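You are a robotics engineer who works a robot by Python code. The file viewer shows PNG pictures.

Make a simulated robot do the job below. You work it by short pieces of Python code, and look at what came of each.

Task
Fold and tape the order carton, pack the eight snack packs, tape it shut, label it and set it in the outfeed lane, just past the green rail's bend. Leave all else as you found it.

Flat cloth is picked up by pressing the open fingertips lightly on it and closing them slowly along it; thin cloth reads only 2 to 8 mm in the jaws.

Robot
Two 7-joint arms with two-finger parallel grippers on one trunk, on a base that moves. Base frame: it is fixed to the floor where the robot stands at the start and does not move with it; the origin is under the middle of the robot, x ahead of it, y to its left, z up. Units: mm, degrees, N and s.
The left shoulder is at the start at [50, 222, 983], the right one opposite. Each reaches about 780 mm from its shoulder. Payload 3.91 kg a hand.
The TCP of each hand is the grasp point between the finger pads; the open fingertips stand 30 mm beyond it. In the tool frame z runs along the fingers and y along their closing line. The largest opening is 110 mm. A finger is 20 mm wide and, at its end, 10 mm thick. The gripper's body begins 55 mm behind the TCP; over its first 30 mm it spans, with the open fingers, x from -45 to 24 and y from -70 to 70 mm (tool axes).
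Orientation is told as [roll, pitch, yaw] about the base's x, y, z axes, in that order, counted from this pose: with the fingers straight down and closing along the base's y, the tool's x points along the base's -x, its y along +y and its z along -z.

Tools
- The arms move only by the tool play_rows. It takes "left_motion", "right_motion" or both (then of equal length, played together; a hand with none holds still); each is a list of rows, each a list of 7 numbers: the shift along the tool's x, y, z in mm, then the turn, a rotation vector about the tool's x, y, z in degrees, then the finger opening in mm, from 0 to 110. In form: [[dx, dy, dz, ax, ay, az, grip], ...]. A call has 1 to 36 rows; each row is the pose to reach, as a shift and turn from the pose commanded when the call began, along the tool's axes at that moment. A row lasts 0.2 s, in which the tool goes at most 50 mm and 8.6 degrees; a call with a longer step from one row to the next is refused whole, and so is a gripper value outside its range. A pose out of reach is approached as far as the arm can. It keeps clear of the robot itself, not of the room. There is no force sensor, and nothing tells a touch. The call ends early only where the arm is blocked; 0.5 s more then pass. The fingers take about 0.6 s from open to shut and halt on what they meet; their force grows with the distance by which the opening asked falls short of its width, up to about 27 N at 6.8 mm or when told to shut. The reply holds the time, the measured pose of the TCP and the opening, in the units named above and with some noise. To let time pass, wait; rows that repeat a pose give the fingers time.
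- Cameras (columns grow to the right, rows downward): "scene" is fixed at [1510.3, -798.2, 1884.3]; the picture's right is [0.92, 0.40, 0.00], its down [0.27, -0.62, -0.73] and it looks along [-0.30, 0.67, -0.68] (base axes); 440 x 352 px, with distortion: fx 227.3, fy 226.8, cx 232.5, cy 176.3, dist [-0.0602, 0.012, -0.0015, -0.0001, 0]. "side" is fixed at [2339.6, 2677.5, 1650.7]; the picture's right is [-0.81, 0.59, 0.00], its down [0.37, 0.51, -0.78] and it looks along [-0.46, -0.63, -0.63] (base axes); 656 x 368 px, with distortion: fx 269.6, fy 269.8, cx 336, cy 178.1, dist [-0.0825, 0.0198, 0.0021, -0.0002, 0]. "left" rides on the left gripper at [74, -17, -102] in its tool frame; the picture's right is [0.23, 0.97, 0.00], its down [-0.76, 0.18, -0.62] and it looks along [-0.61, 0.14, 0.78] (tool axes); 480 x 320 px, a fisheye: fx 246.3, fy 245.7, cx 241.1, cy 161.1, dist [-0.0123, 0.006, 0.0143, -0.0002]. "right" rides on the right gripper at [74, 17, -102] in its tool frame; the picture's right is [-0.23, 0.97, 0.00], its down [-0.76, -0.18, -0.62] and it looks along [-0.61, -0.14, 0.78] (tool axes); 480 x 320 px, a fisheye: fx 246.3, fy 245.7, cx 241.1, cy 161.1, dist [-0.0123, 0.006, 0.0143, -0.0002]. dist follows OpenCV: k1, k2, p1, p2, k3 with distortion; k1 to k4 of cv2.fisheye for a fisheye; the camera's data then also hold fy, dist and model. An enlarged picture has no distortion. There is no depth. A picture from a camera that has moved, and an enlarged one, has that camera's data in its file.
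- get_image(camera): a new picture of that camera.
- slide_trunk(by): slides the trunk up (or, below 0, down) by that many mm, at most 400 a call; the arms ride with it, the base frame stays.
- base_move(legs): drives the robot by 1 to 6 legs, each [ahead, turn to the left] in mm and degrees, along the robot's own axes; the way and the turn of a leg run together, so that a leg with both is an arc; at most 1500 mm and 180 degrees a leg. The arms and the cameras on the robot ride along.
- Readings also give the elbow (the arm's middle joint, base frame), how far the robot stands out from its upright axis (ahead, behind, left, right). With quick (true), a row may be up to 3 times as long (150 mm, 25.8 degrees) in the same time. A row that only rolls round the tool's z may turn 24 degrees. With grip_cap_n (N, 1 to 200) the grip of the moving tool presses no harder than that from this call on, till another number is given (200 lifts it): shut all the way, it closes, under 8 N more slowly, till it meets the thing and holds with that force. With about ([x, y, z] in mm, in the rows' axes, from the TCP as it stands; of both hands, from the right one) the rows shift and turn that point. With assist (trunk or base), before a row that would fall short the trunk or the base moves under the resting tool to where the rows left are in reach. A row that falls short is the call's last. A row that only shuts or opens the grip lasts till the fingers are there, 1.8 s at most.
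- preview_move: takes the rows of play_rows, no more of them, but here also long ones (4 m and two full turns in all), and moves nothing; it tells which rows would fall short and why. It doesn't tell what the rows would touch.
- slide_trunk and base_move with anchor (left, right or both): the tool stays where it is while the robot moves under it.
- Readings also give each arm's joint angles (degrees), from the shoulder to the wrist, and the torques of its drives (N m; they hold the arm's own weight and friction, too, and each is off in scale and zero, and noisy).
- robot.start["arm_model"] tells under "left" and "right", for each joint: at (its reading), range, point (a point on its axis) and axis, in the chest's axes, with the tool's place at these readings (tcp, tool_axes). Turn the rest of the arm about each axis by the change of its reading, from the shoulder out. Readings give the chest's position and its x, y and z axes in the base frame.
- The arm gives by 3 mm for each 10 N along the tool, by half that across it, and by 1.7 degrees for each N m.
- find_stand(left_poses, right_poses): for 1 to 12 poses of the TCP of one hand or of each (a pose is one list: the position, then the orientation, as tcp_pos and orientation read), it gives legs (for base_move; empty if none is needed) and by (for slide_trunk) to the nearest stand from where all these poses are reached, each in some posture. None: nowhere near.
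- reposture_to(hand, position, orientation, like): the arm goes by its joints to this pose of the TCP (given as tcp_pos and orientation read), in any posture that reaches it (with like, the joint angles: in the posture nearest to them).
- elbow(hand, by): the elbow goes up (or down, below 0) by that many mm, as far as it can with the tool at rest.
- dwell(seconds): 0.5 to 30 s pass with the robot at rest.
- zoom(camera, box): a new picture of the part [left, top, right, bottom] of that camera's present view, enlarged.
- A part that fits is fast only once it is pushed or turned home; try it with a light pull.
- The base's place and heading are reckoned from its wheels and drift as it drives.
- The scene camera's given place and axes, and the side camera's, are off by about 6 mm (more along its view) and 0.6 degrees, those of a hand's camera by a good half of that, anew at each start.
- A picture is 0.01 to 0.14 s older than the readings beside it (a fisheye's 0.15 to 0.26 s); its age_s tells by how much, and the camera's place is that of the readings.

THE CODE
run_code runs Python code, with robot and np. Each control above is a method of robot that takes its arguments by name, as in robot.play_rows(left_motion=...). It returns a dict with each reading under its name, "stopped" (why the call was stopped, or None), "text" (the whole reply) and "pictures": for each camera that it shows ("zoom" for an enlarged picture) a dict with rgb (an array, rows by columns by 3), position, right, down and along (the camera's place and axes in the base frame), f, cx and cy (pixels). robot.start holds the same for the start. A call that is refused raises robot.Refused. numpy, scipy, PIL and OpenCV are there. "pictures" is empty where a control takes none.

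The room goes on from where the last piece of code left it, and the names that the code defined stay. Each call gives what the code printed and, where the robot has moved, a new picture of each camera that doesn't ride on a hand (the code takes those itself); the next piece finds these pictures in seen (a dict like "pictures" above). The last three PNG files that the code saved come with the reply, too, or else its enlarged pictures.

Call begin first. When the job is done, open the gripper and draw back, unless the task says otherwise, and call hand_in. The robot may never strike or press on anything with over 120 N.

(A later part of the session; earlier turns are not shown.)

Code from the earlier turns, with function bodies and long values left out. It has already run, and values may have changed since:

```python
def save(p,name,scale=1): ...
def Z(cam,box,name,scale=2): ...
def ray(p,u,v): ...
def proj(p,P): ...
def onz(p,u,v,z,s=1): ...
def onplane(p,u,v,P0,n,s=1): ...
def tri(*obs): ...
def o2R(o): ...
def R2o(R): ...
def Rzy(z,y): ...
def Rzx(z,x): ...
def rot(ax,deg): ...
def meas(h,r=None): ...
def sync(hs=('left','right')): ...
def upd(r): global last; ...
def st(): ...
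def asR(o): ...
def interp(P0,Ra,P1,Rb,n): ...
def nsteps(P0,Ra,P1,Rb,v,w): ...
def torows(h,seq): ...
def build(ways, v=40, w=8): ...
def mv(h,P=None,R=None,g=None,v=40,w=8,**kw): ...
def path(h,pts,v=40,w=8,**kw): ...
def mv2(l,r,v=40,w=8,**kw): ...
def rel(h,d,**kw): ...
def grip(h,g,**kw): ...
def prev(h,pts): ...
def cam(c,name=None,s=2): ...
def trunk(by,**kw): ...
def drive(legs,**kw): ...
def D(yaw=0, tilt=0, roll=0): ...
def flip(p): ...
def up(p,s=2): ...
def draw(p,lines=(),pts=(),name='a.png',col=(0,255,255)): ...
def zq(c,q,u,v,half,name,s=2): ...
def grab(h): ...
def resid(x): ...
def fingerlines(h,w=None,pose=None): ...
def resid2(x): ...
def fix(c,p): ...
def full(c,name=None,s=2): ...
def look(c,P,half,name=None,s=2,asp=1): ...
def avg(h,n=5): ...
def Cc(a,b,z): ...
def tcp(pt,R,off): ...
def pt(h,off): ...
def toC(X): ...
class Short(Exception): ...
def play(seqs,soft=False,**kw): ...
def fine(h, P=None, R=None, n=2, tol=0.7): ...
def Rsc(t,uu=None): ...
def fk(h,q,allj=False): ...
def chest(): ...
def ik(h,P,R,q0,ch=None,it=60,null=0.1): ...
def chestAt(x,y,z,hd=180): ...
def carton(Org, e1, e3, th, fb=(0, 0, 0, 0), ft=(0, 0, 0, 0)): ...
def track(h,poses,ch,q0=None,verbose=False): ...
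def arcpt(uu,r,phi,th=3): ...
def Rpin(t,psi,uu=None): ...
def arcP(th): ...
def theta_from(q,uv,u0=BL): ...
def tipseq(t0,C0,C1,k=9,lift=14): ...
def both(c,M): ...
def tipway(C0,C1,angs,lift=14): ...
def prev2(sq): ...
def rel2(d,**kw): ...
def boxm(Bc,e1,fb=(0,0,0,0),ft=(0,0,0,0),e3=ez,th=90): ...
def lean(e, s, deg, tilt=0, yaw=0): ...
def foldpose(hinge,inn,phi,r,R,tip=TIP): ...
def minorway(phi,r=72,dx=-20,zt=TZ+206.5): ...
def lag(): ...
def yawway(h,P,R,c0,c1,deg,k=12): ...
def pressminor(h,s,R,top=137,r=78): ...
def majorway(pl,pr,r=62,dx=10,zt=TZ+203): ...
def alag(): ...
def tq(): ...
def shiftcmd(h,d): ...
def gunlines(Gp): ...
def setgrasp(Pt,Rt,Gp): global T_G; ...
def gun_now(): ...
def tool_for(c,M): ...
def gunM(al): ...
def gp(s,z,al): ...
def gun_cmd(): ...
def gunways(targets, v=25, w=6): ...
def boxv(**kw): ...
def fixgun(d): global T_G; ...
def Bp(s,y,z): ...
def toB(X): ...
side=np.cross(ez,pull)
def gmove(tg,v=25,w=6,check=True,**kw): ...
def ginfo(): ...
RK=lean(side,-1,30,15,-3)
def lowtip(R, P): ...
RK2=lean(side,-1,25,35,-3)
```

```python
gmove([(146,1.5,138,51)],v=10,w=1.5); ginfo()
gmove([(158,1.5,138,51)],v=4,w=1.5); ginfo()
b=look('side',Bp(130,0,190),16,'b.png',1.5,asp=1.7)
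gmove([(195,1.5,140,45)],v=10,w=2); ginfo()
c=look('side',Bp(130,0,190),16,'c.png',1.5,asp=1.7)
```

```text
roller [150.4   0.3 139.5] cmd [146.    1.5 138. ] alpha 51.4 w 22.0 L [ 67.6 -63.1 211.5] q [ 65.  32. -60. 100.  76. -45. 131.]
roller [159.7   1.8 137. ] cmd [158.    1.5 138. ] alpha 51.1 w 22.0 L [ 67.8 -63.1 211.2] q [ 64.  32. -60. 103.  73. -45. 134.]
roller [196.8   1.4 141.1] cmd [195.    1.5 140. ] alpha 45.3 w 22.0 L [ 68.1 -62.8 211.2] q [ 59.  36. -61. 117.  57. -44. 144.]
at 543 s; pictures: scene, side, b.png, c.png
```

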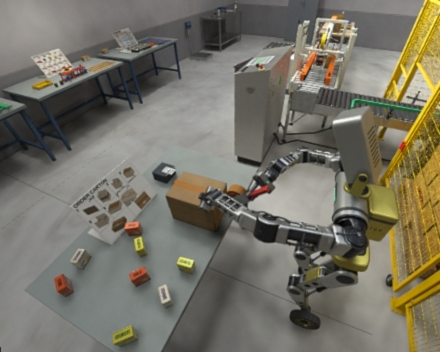

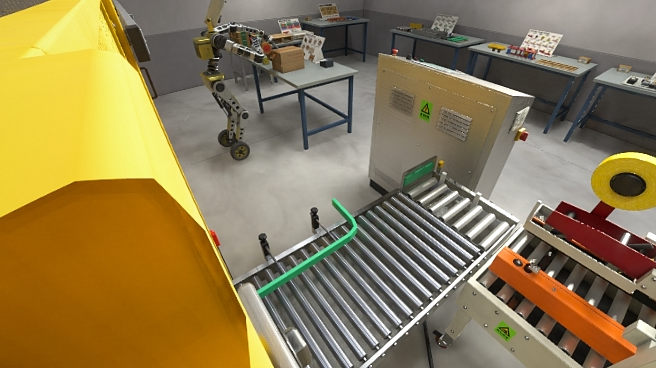

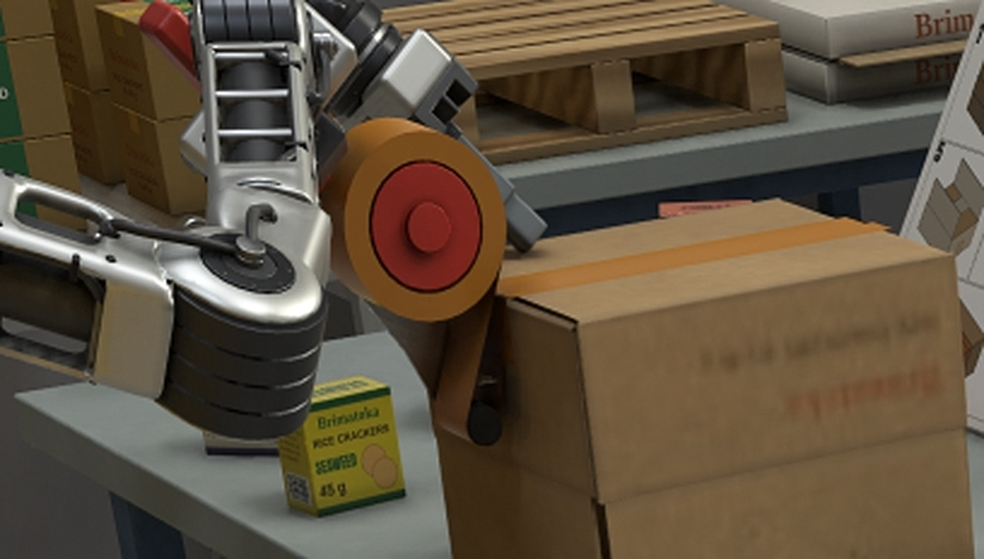

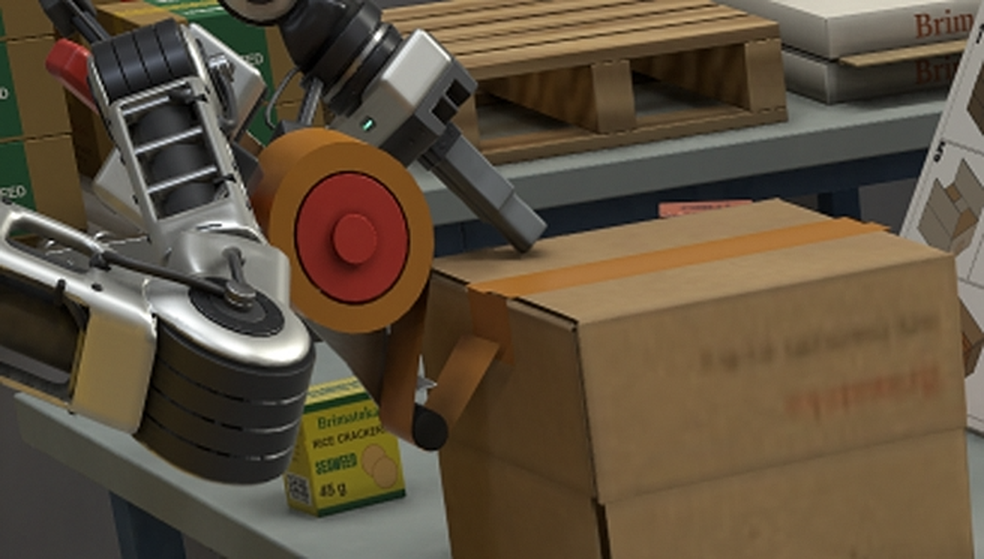

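```python
b=look('side',Bp(160,0,165),7,'b.png',2,asp=1.4)
c=look('scene',Bp(160,0,165),16,'c.png',2,asp=1.25)
print(b['rgb'].shape, c['rgb'].shape)
a=full('left','a.png',2)
```

```text
(746, 1312, 3) (702, 880, 3)
at 543 s; pictures: b.png, c.png, a.png
```

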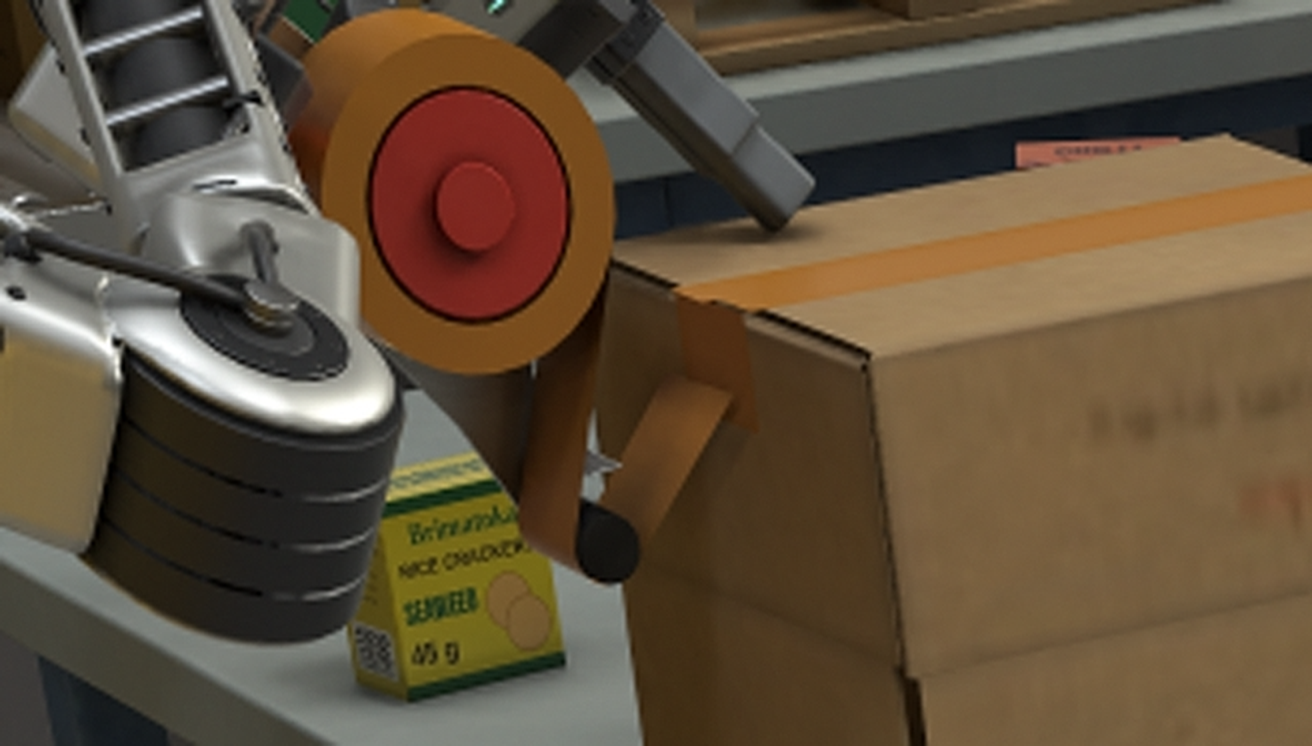

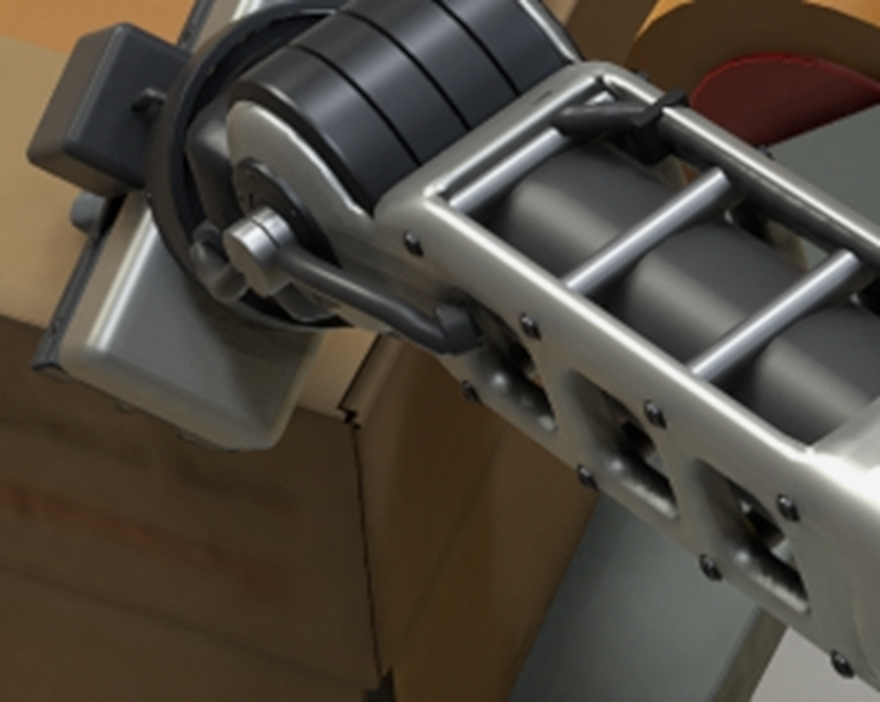

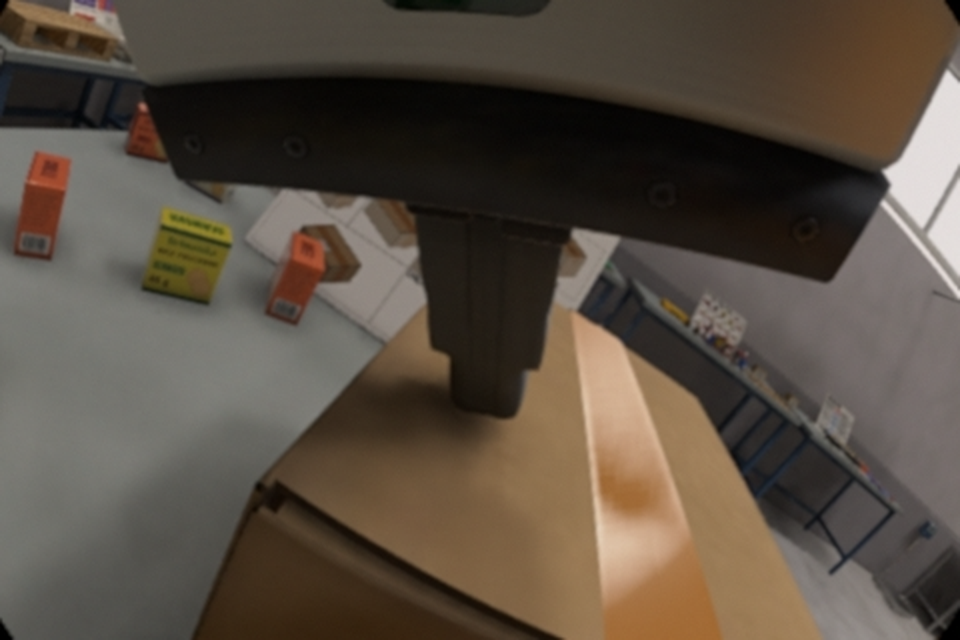

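```python
import linecache
fn=gmove.__code__.co_filename; print(fn)
pre=''.join(ch for ch in fn if not ch.isdigit())
ks=[k for k in linecache.cache if ''.join(ch for ch in k if not ch.isdigit())==pre]
print(len(ks))
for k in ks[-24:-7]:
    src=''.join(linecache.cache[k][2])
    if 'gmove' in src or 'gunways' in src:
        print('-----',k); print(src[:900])
```

```text
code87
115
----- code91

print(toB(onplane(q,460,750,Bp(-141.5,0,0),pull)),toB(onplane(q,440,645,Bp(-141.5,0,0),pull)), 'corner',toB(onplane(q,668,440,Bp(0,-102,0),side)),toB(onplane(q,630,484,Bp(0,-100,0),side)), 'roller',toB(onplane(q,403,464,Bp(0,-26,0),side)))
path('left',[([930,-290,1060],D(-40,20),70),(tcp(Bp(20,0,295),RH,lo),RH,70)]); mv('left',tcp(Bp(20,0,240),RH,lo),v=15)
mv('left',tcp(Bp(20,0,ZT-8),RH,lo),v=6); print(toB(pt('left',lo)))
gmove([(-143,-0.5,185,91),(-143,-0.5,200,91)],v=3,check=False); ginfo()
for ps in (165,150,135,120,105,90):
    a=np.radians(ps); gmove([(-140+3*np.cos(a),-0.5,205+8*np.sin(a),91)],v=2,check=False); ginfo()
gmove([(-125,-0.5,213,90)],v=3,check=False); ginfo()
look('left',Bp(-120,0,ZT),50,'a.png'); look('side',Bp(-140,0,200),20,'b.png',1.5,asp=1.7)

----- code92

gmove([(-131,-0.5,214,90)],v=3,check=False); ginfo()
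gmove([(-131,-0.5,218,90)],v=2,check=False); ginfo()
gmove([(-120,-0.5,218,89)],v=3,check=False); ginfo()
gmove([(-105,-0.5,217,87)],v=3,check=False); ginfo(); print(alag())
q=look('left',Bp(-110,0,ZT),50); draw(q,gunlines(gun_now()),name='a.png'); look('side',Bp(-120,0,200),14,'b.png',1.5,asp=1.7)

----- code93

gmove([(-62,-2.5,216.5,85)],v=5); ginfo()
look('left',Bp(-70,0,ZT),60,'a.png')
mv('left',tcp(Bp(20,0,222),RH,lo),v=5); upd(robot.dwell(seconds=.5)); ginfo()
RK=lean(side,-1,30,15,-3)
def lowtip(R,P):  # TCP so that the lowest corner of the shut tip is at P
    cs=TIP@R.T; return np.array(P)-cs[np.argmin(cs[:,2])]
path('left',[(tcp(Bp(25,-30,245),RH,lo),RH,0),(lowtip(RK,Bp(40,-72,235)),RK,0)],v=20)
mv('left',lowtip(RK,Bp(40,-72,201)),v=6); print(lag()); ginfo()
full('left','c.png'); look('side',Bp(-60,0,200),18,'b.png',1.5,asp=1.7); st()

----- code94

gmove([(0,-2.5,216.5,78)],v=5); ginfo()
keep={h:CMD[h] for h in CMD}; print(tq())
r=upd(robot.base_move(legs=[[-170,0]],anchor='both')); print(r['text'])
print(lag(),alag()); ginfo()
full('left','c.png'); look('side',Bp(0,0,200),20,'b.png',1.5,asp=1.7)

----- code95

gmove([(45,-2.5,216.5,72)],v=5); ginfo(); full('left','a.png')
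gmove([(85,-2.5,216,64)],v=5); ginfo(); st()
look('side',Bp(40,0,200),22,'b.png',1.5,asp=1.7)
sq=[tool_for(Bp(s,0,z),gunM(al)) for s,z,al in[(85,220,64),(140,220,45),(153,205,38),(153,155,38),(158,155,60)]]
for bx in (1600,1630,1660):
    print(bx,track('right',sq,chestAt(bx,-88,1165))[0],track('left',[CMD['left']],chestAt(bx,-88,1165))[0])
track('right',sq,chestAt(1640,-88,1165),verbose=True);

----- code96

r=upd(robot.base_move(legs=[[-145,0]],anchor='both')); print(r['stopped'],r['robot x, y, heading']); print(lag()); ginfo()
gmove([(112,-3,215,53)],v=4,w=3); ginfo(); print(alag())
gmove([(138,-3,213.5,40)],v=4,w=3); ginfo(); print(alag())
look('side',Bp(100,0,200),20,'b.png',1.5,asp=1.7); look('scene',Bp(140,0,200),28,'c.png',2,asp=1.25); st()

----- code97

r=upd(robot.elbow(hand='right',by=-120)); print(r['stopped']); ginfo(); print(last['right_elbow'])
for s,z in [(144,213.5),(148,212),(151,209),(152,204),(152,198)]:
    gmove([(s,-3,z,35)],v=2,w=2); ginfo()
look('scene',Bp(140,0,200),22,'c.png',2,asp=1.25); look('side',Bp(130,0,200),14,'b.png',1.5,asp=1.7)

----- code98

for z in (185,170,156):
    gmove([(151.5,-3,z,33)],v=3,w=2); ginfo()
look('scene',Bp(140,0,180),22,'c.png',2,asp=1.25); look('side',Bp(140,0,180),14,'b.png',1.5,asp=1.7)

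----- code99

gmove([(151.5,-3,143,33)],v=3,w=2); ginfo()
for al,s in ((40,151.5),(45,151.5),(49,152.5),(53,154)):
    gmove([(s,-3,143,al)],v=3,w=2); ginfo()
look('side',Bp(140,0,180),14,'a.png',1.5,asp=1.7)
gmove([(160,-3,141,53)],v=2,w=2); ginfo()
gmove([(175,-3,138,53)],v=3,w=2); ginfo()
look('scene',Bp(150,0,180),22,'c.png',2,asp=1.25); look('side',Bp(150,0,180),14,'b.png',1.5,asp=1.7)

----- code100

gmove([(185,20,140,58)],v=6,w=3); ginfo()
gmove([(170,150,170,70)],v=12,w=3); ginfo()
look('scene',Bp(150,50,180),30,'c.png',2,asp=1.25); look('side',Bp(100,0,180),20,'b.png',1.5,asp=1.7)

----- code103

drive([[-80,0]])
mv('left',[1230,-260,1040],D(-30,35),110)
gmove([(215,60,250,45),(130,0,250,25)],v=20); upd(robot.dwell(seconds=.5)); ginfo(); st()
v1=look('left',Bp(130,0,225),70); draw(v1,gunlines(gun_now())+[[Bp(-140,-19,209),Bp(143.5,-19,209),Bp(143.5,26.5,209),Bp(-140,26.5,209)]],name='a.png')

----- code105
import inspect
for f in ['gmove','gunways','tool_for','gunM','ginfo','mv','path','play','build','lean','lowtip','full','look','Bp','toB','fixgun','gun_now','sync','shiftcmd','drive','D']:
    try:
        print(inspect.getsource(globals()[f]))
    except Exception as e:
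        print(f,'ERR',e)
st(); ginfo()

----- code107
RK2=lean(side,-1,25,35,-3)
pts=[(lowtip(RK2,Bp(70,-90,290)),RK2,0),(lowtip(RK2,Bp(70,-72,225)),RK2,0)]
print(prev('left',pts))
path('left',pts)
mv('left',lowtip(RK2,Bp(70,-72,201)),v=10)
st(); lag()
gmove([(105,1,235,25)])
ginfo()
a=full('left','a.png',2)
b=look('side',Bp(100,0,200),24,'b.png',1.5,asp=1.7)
at 543 s; pictures: none, as the robot has not moved
```

```python
mv('left',lowtip(RK2,Bp(68,-72,228)),v=10)
mv('left',lowtip(RK,Bp(40,-72,228)),RK,v=20)
mv('left',lowtip(RK,Bp(40,-72,201)),v=6); print(lag())
def bladeat(sb,zb,al,y=1.5):
    a=np.radians(al+67.6); return (sb-27.6*np.cos(a),y,zb-27.6*np.sin(a),al)
print([np.round(bladeat(137,163,al),1) for al in (51,58,65,70)])
gmove([bladeat(150,163,50)],v=8,w=2); ginfo()
b=look('side',Bp(160,0,175),9,'a.png',1.5,asp=1.7)
gmove([bladeat(139,162,54)],v=4,w=2); ginfo()
gmove([bladeat(137,162,60)],v=4,w=1.5); ginfo()
b=look('side',Bp(160,0,175),9,'b.png',1.5,asp=1.7)
```

```text
MSG: left hand out of reach, approached as far as the arm can: row 2 (row 2: the arm is stretched; short by 10.0 mm and 5.0 degrees)
STOPPED: None
left [1017.1 -181.4 1020.6] [ -29.8  -23.6 -170.4] w 0.0 q [  93.     4.7 -108.    20.4  130.1  -55.8    9.8] elb [1382.5 -314.5 1182.5]
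right [1269.1 -110.7 1061.4] [ 60.2  35.3 132.9] w 22.0 q [ 58.8  36.1 -60.9 117.2  56.9 -44.1 144.1] elb [1456.6  295.7 1053.7]
t 545.1 base [1729.8, -86.6, -179.4] chest [1728.1, -85.2, 1172.2] trunk [-413.0, 69.0] out [733.0, 293.0, 293.0, 453.0]
Traceback (most recent call last):
  File "code115", line 2, in <module>
    mv('left',lowtip(RK,Bp(40,-72,228)),RK,v=20)
    ~~^^^^^^^^^^^^^^^^^^^^^^^^^^^^^^^^^^^^^^^^^^
  File "code6", line 65, in mv
    def mv(h,P=None,R=None,g=None,v=40,w=8,**kw): return play(build([{h:(P,R,g)}],v,w),**kw)
                                                         ~~~~^^^^^^^^^^^^^^^^^^^^^^^^^^^^^^^
  File "code25", line 6, in play
    if not ok and not soft: st(); raise Short()
                                  ^^^^^^^^^^^^^
Short
at 545 s; pictures: scene, side
```

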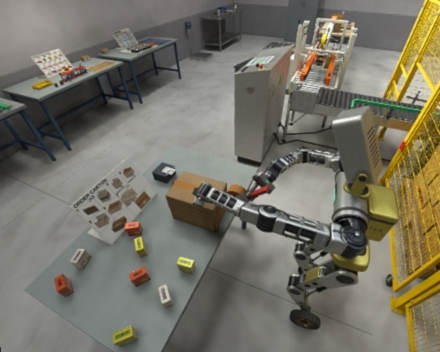

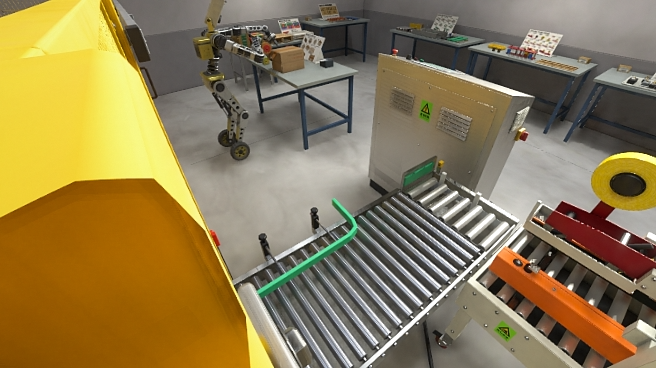

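```python
sync(['left'])
RK3=lean(side,-1,40,35,-3)
pts=[(lowtip(RK3,Bp(66,-78,230)),RK3,0),(lowtip(RK3,Bp(66,-78,200)),RK3,0)]
r=prev('left',pts)
if 'every row' in r['text']:
    path('left',pts[:1],v=20); path('left',pts[1:],v=6); print(lag())
    def bladeat(sb,zb,al,y=1.5):
        a=np.radians(al+67.6); return (sb-27.6*np.cos(a),y,zb-27.6*np.sin(a),al)
    print([np.round(bladeat(137,163,al),1) for al in (51,58,65,70)])
    gmove([bladeat(150,163,50)],v=8,w=2); ginfo()
    b=look('side',Bp(160,0,175),9,'a.png',1.5,asp=1.7)
    gmove([bladeat(139,162,54)],v=4,w=2); ginfo()
    gmove([bladeat(137,162,60)],v=4,w=1.5); ginfo()
    b=look('side',Bp(160,0,175),9,'b.png',1.5,asp=1.7)
```

```text
every row is in reach
note: left off by [ 0.7 -0.4  5.6]
{'left': array([ 0.7, -0.4,  5.6]), 'right': array([ 1.6, -1. ,  0.8])}
[array([150.2,   1.5, 138.8,  51. ]), array([153.1,   1.5, 140.6,  58. ]), array([155.7,   1.5, 142.7,  65. ]), array([157.4,   1.5, 144.4,  70. ])]
roller [163.5  -0.2 137.5] cmd [162.8   1.5 138.5] alpha 49.8 w 22.0 L [ 66.4 -69.3 213.2] q [ 64.  33. -61. 105.  71. -44. 136.]
roller [156.4   0.3 137.5] cmd [153.5   1.5 138.5] alpha 54.2 w 22.0 L [ 66.4 -69.3 213.3] q [ 67.  31. -60.  98.  79. -47. 131.]
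note: right off by [ 4.1 -1.5  2. ]
roller [161.5  -0.5 141. ] cmd [153.8   1.5 140.1] alpha 61.1 w 22.0 L [ 63.2 -69.8 213.5] q [ 70.  27. -59.  90.  87. -52. 129.]
at 552 s; pictures: scene, side, a.png, b.png
```

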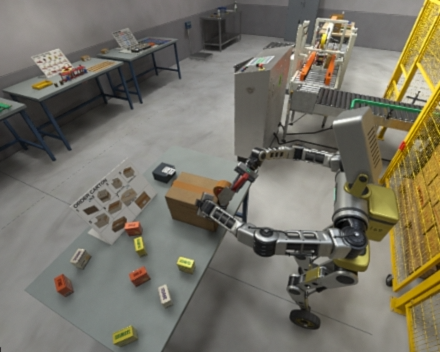

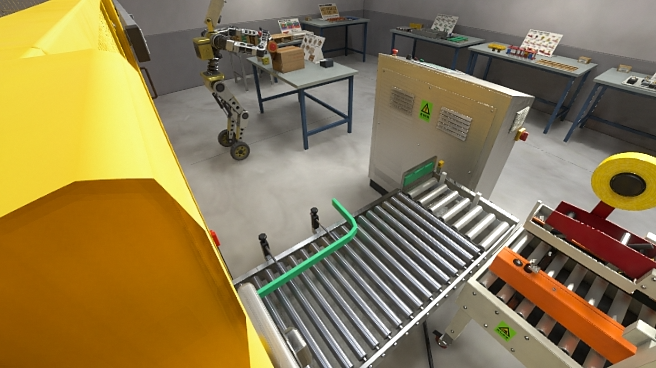

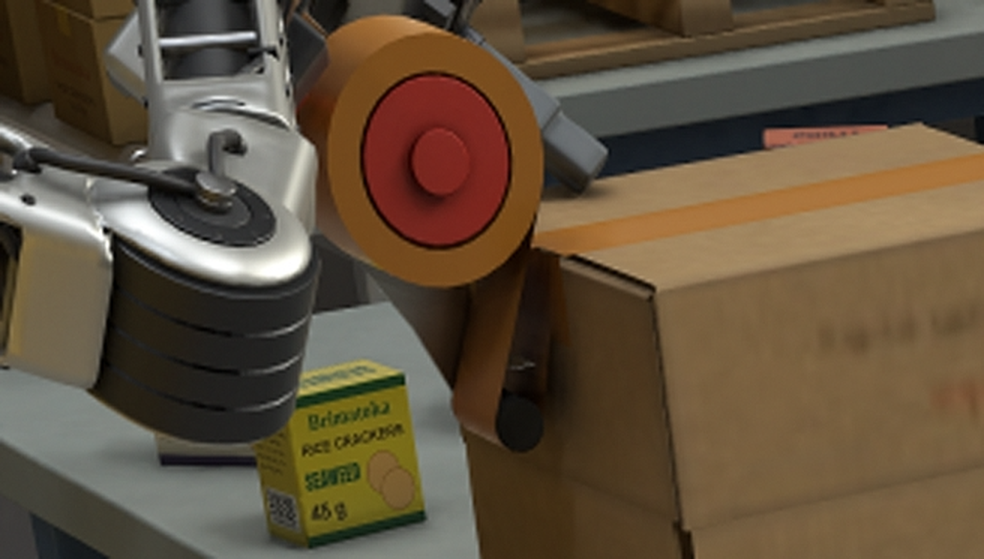

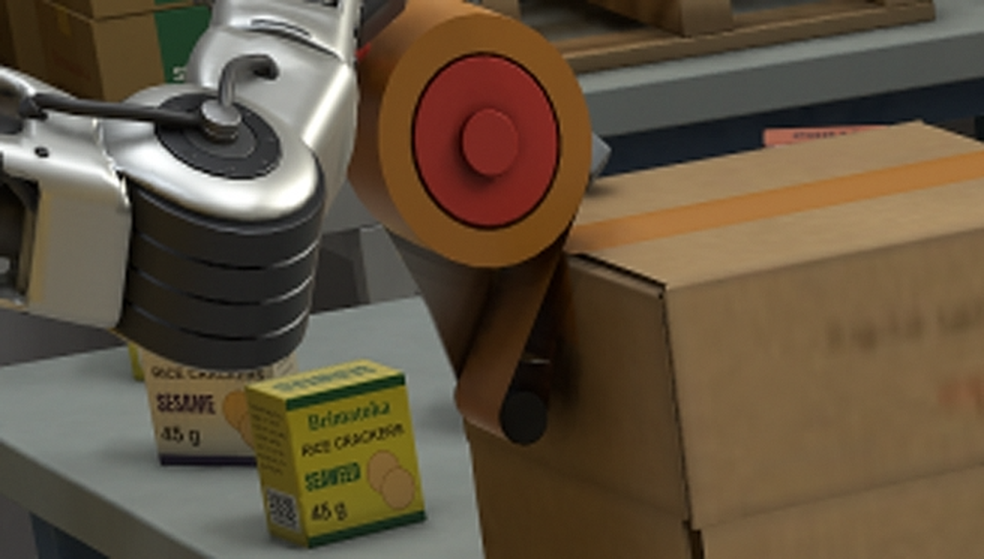

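```python
gmove([(168,1.5,139,60)],v=4,w=2); ginfo()
b=look('side',Bp(160,0,175),9,'a.png',1.5,asp=1.7)
gmove([(200,1.5,138,52)],v=8,w=2); ginfo()
b=look('side',Bp(160,0,175),9,'b.png',1.5,asp=1.7)
```

```text
roller [167.5   1.4 139.2] cmd [168.    1.5 139. ] alpha 60.0 w 22.0 L [ 63.3 -69.5 213.3] q [ 69.  29. -59.  94.  84. -51. 131.]
roller [201.    1.7 137.8] cmd [200.    1.5 138. ] alpha 52.3 w 22.0 L [ 63.3 -69.4 213.3] q [ 64.  35. -62. 112.  68. -46. 143.]
at 555 s; pictures: scene, side, a.png, b.png
```

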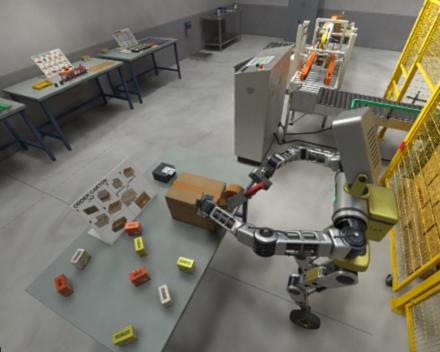

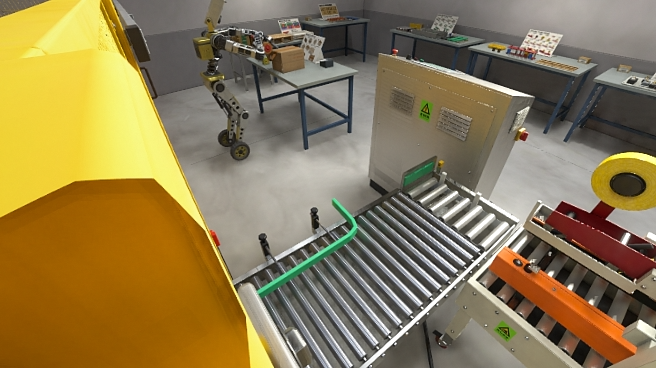

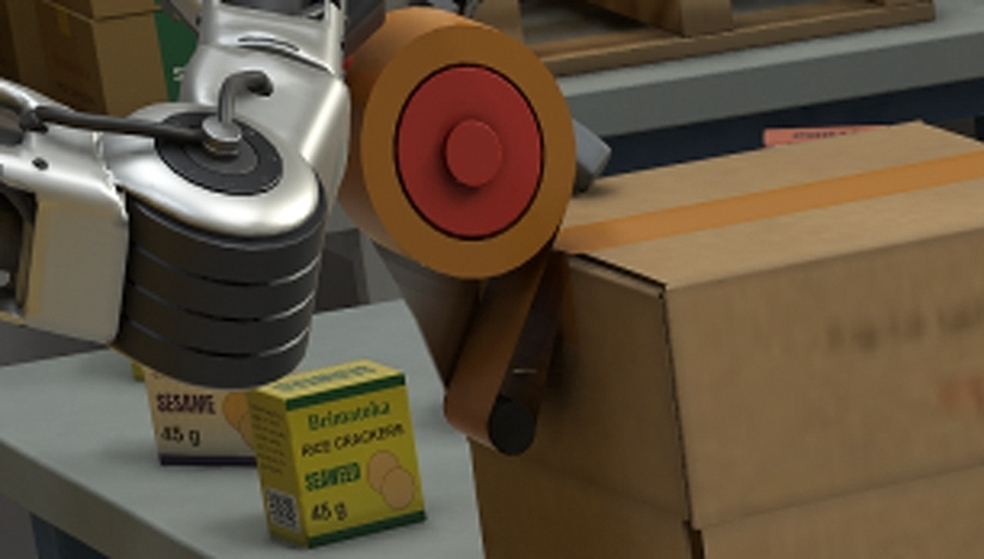

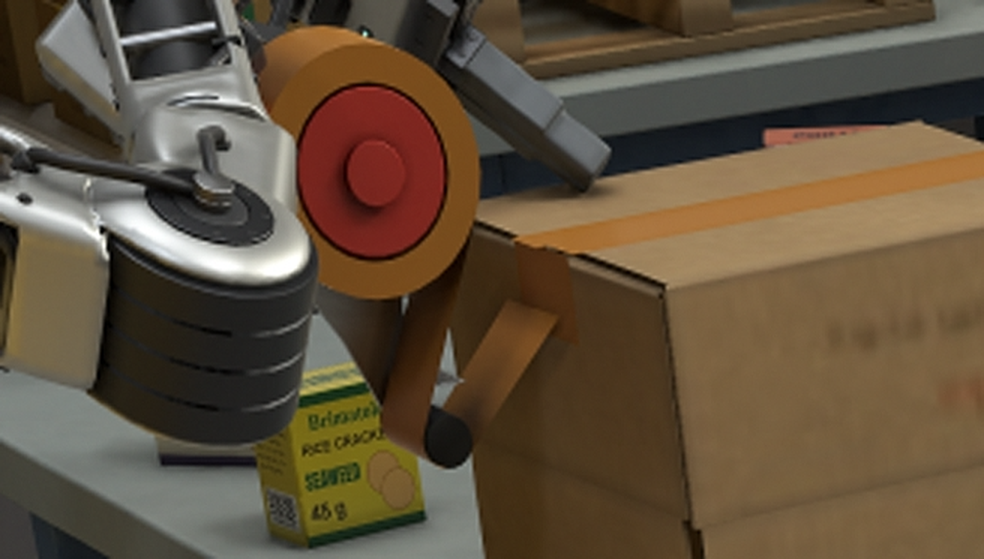

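```python
gmove([(175,1.5,138,42),(154,1.5,135,38)],v=8,w=2); ginfo()
gmove([(153,1.5,115,38)],v=6,w=2); ginfo()
b=look('side',Bp(160,0,155),9,'a.png',1.5,asp=1.7)
gmove([(153,1.5,88,38)],v=6,w=2); ginfo()
b=look('side',Bp(160,0,145),9,'b.png',1.5,asp=1.7)
gmove([(185,1.5,100,38)],v=8,w=2); ginfo()
b=look('side',Bp(160,0,145),9,'c.png',1.5,asp=1.7)
```

```text
roller [156.4   1.4 134.6] cmd [154.    1.5 135. ] alpha 38.1 w 22.0 L [ 63.5 -69.4 213.3] q [ 58.  37. -65. 113.  52. -36. 140.]
roller [154.8   1.4 113.7] cmd [153.    1.5 115. ] alpha 38.1 w 22.0 L [ 63.5 -69.4 213.3] q [ 56.  36. -65. 112.  50. -34. 139.]
roller [153.6   2.   87.2] cmd [153.    1.5  88. ] alpha 38.1 w 22.0 L [ 63.5 -69.3 213.3] q [ 52.  36. -66. 110.  48. -31. 137.]
roller [186.4   0.6  98.9] cmd [185.    1.5 100. ] alpha 38.1 w 22.0 L [ 63.6 -69.3 213.3] q [ 50.  38. -64. 118.  42. -36. 143.]
at 561 s; pictures: scene, side, a.png, b.png, c.png
```

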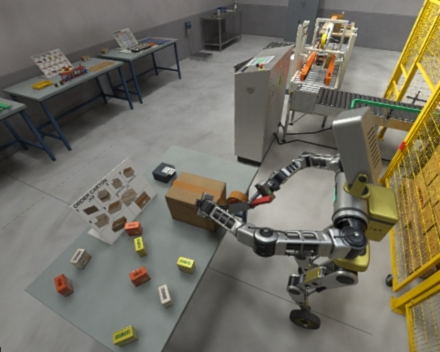

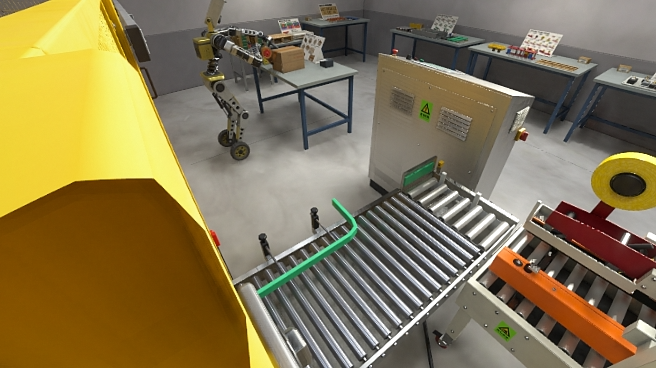

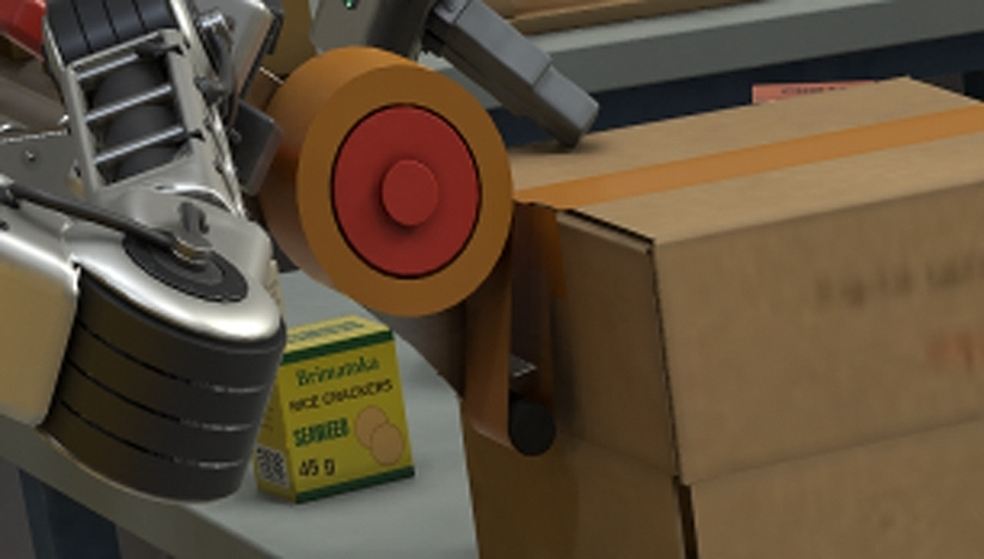

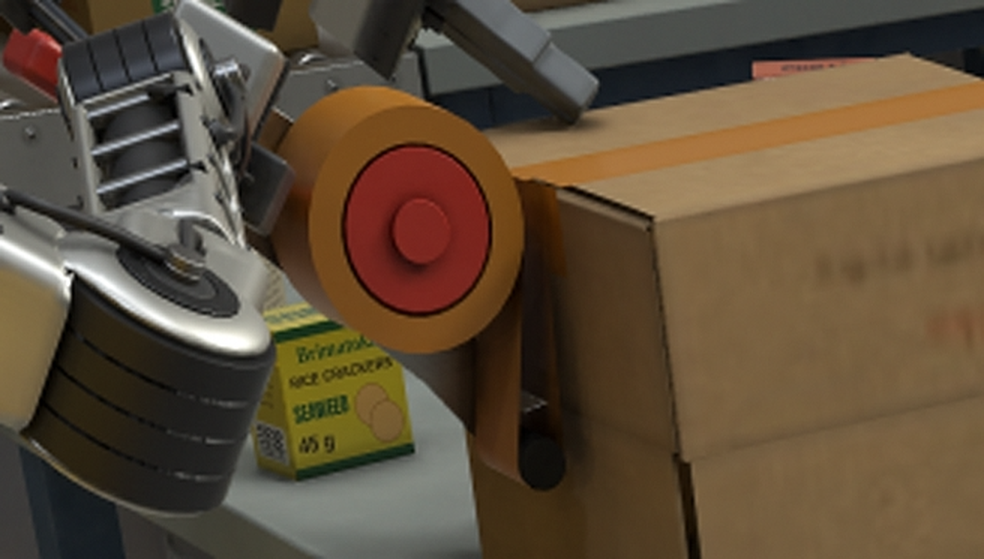

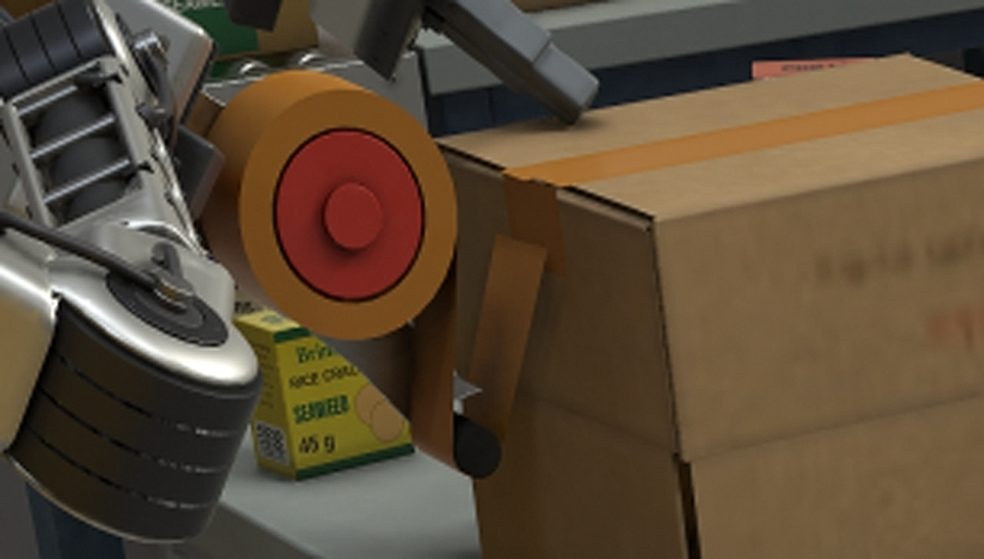

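```python
gmove([(170,1.5,148,42),bladeat(142,171,52)],v=10,w=2); ginfo()
for sb in (138,135,132):
    gmove([bladeat(sb,171,56)],v=3,w=2); upd(robot.dwell(seconds=.5)); ginfo()
b=look('side',Bp(160,0,175),9,'a.png',1.5,asp=1.7)
gmove([(165,1.5,146,56)],v=4,w=2); ginfo()
gmove([(190,1.5,140,50)],v=8,w=2); ginfo()
b=look('side',Bp(160,0,175),9,'b.png',1.5,asp=1.7)
```

```text
roller [155.4   1.3 149. ] cmd [155.6   1.5 147. ] alpha 51.6 w 22.0 L [ 63.6 -69.3 213.3] q [ 68.  32. -62. 101.  76. -45. 134.]
roller [154.5   0.4 148.4] cmd [153.3   1.5 148. ] alpha 55.8 w 22.0 L [ 63.6 -69.3 213.3] q [ 69.  30. -61.  95.  82. -48. 131.]
roller [150.    1.8 148. ] cmd [150.3   1.5 148. ] alpha 55.9 w 22.0 L [ 63.7 -69.3 213.3] q [ 69.  30. -60.  95.  82. -48. 130.]
roller [151.7   0.7 148.8] cmd [147.3   1.5 148. ] alpha 56.5 w 22.0 L [ 63.6 -69.3 213.4] q [ 70.  29. -60.  94.  83. -49. 129.]
roller [165.7  -0.3 146.4] cmd [165.    1.5 146. ] alpha 55.8 w 22.0 L [ 63.7 -69.3 213.3] q [ 68.  31. -61.  99.  80. -48. 133.]
roller [191.5  -0.3 140.5] cmd [190.    1.5 140. ] alpha 50.1 w 22.0 L [ 63.7 -69.2 213.3] q [ 65.  36. -63. 111.  67. -44. 142.]
at 569 s; pictures: scene, side, a.png, b.png
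```

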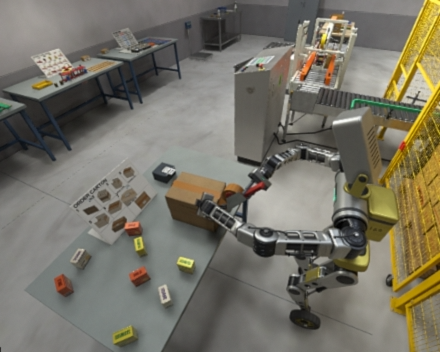

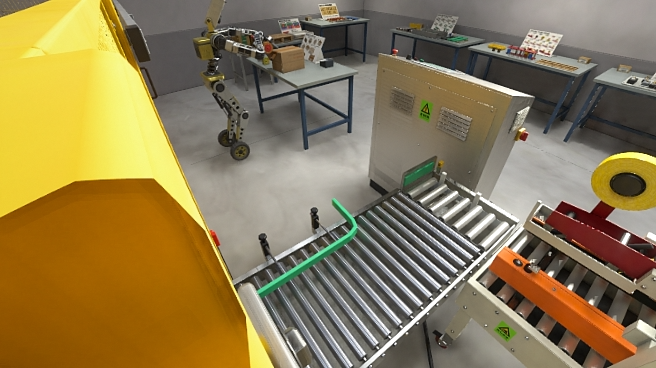

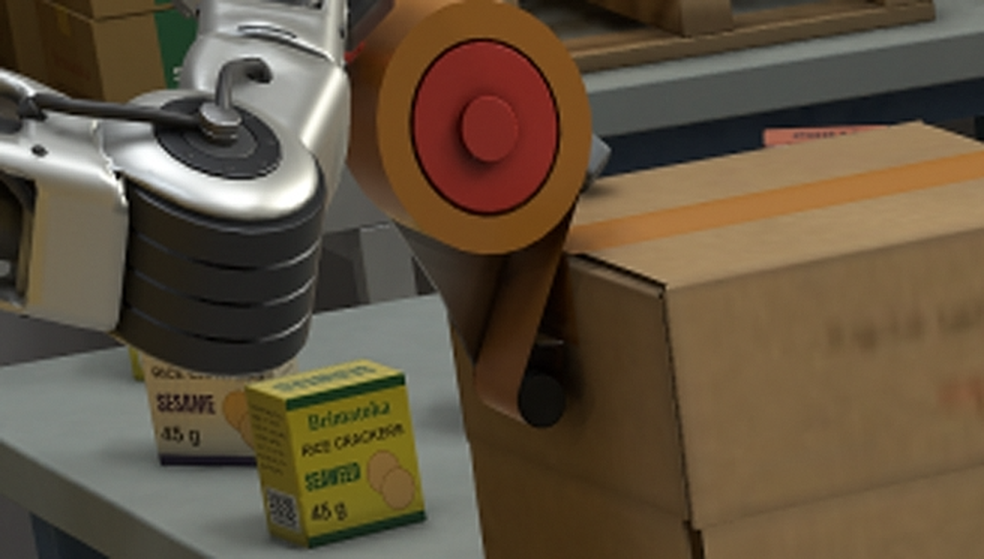

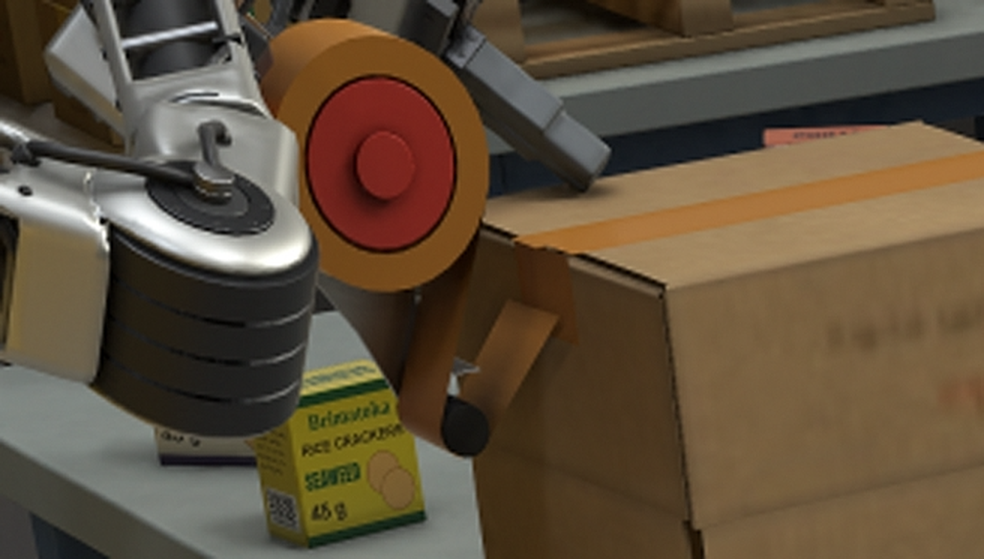

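```python
gmove([(175,1.5,125,42),(155,1.5,95,38)],v=10,w=2); ginfo()
gmove([(155,1.5,65,38)],v=8,w=2); ginfo()
b=look('side',Bp(160,0,125),11,'a.png',1.5,asp=1.7)
gmove([(155,1.5,35,38)],v=8,w=2); ginfo()
b=look('side',Bp(160,0,115),11,'b.png',1.5,asp=1.7)
gmove([(180,1.5,50,34)],v=8,w=2); ginfo()
b=look('side',Bp(160,0,115),11,'c.png',1.5,asp=1.7)
```

```text
roller [157.1   1.9  93.5] cmd [155.    1.5  95. ] alpha 38.0 w 22.0 L [ 63.8 -69.2 213.3] q [ 53.  36. -67. 111.  47. -31. 139.]
roller [156.2   0.   63.8] cmd [155.    1.5  65. ] alpha 38.0 w 22.0 L [ 63.8 -69.2 213.3] q [ 50.  36. -68. 109.  46. -28. 137.]
roller [156.8   2.7  34.7] cmd [155.    1.5  35. ] alpha 38.0 w 22.0 L [ 63.8 -69.2 213.3] q [ 48.  36. -70. 106.  44. -23. 136.]
roller [180.5   0.8  50.5] cmd [180.    1.5  50. ] alpha 34.0 w 22.0 L [ 63.8 -69.2 213.3] q [ 40.  37. -65. 114.  32. -27. 139.]
at 575 s; pictures: scene, side, a.png, b.png, c.png
```

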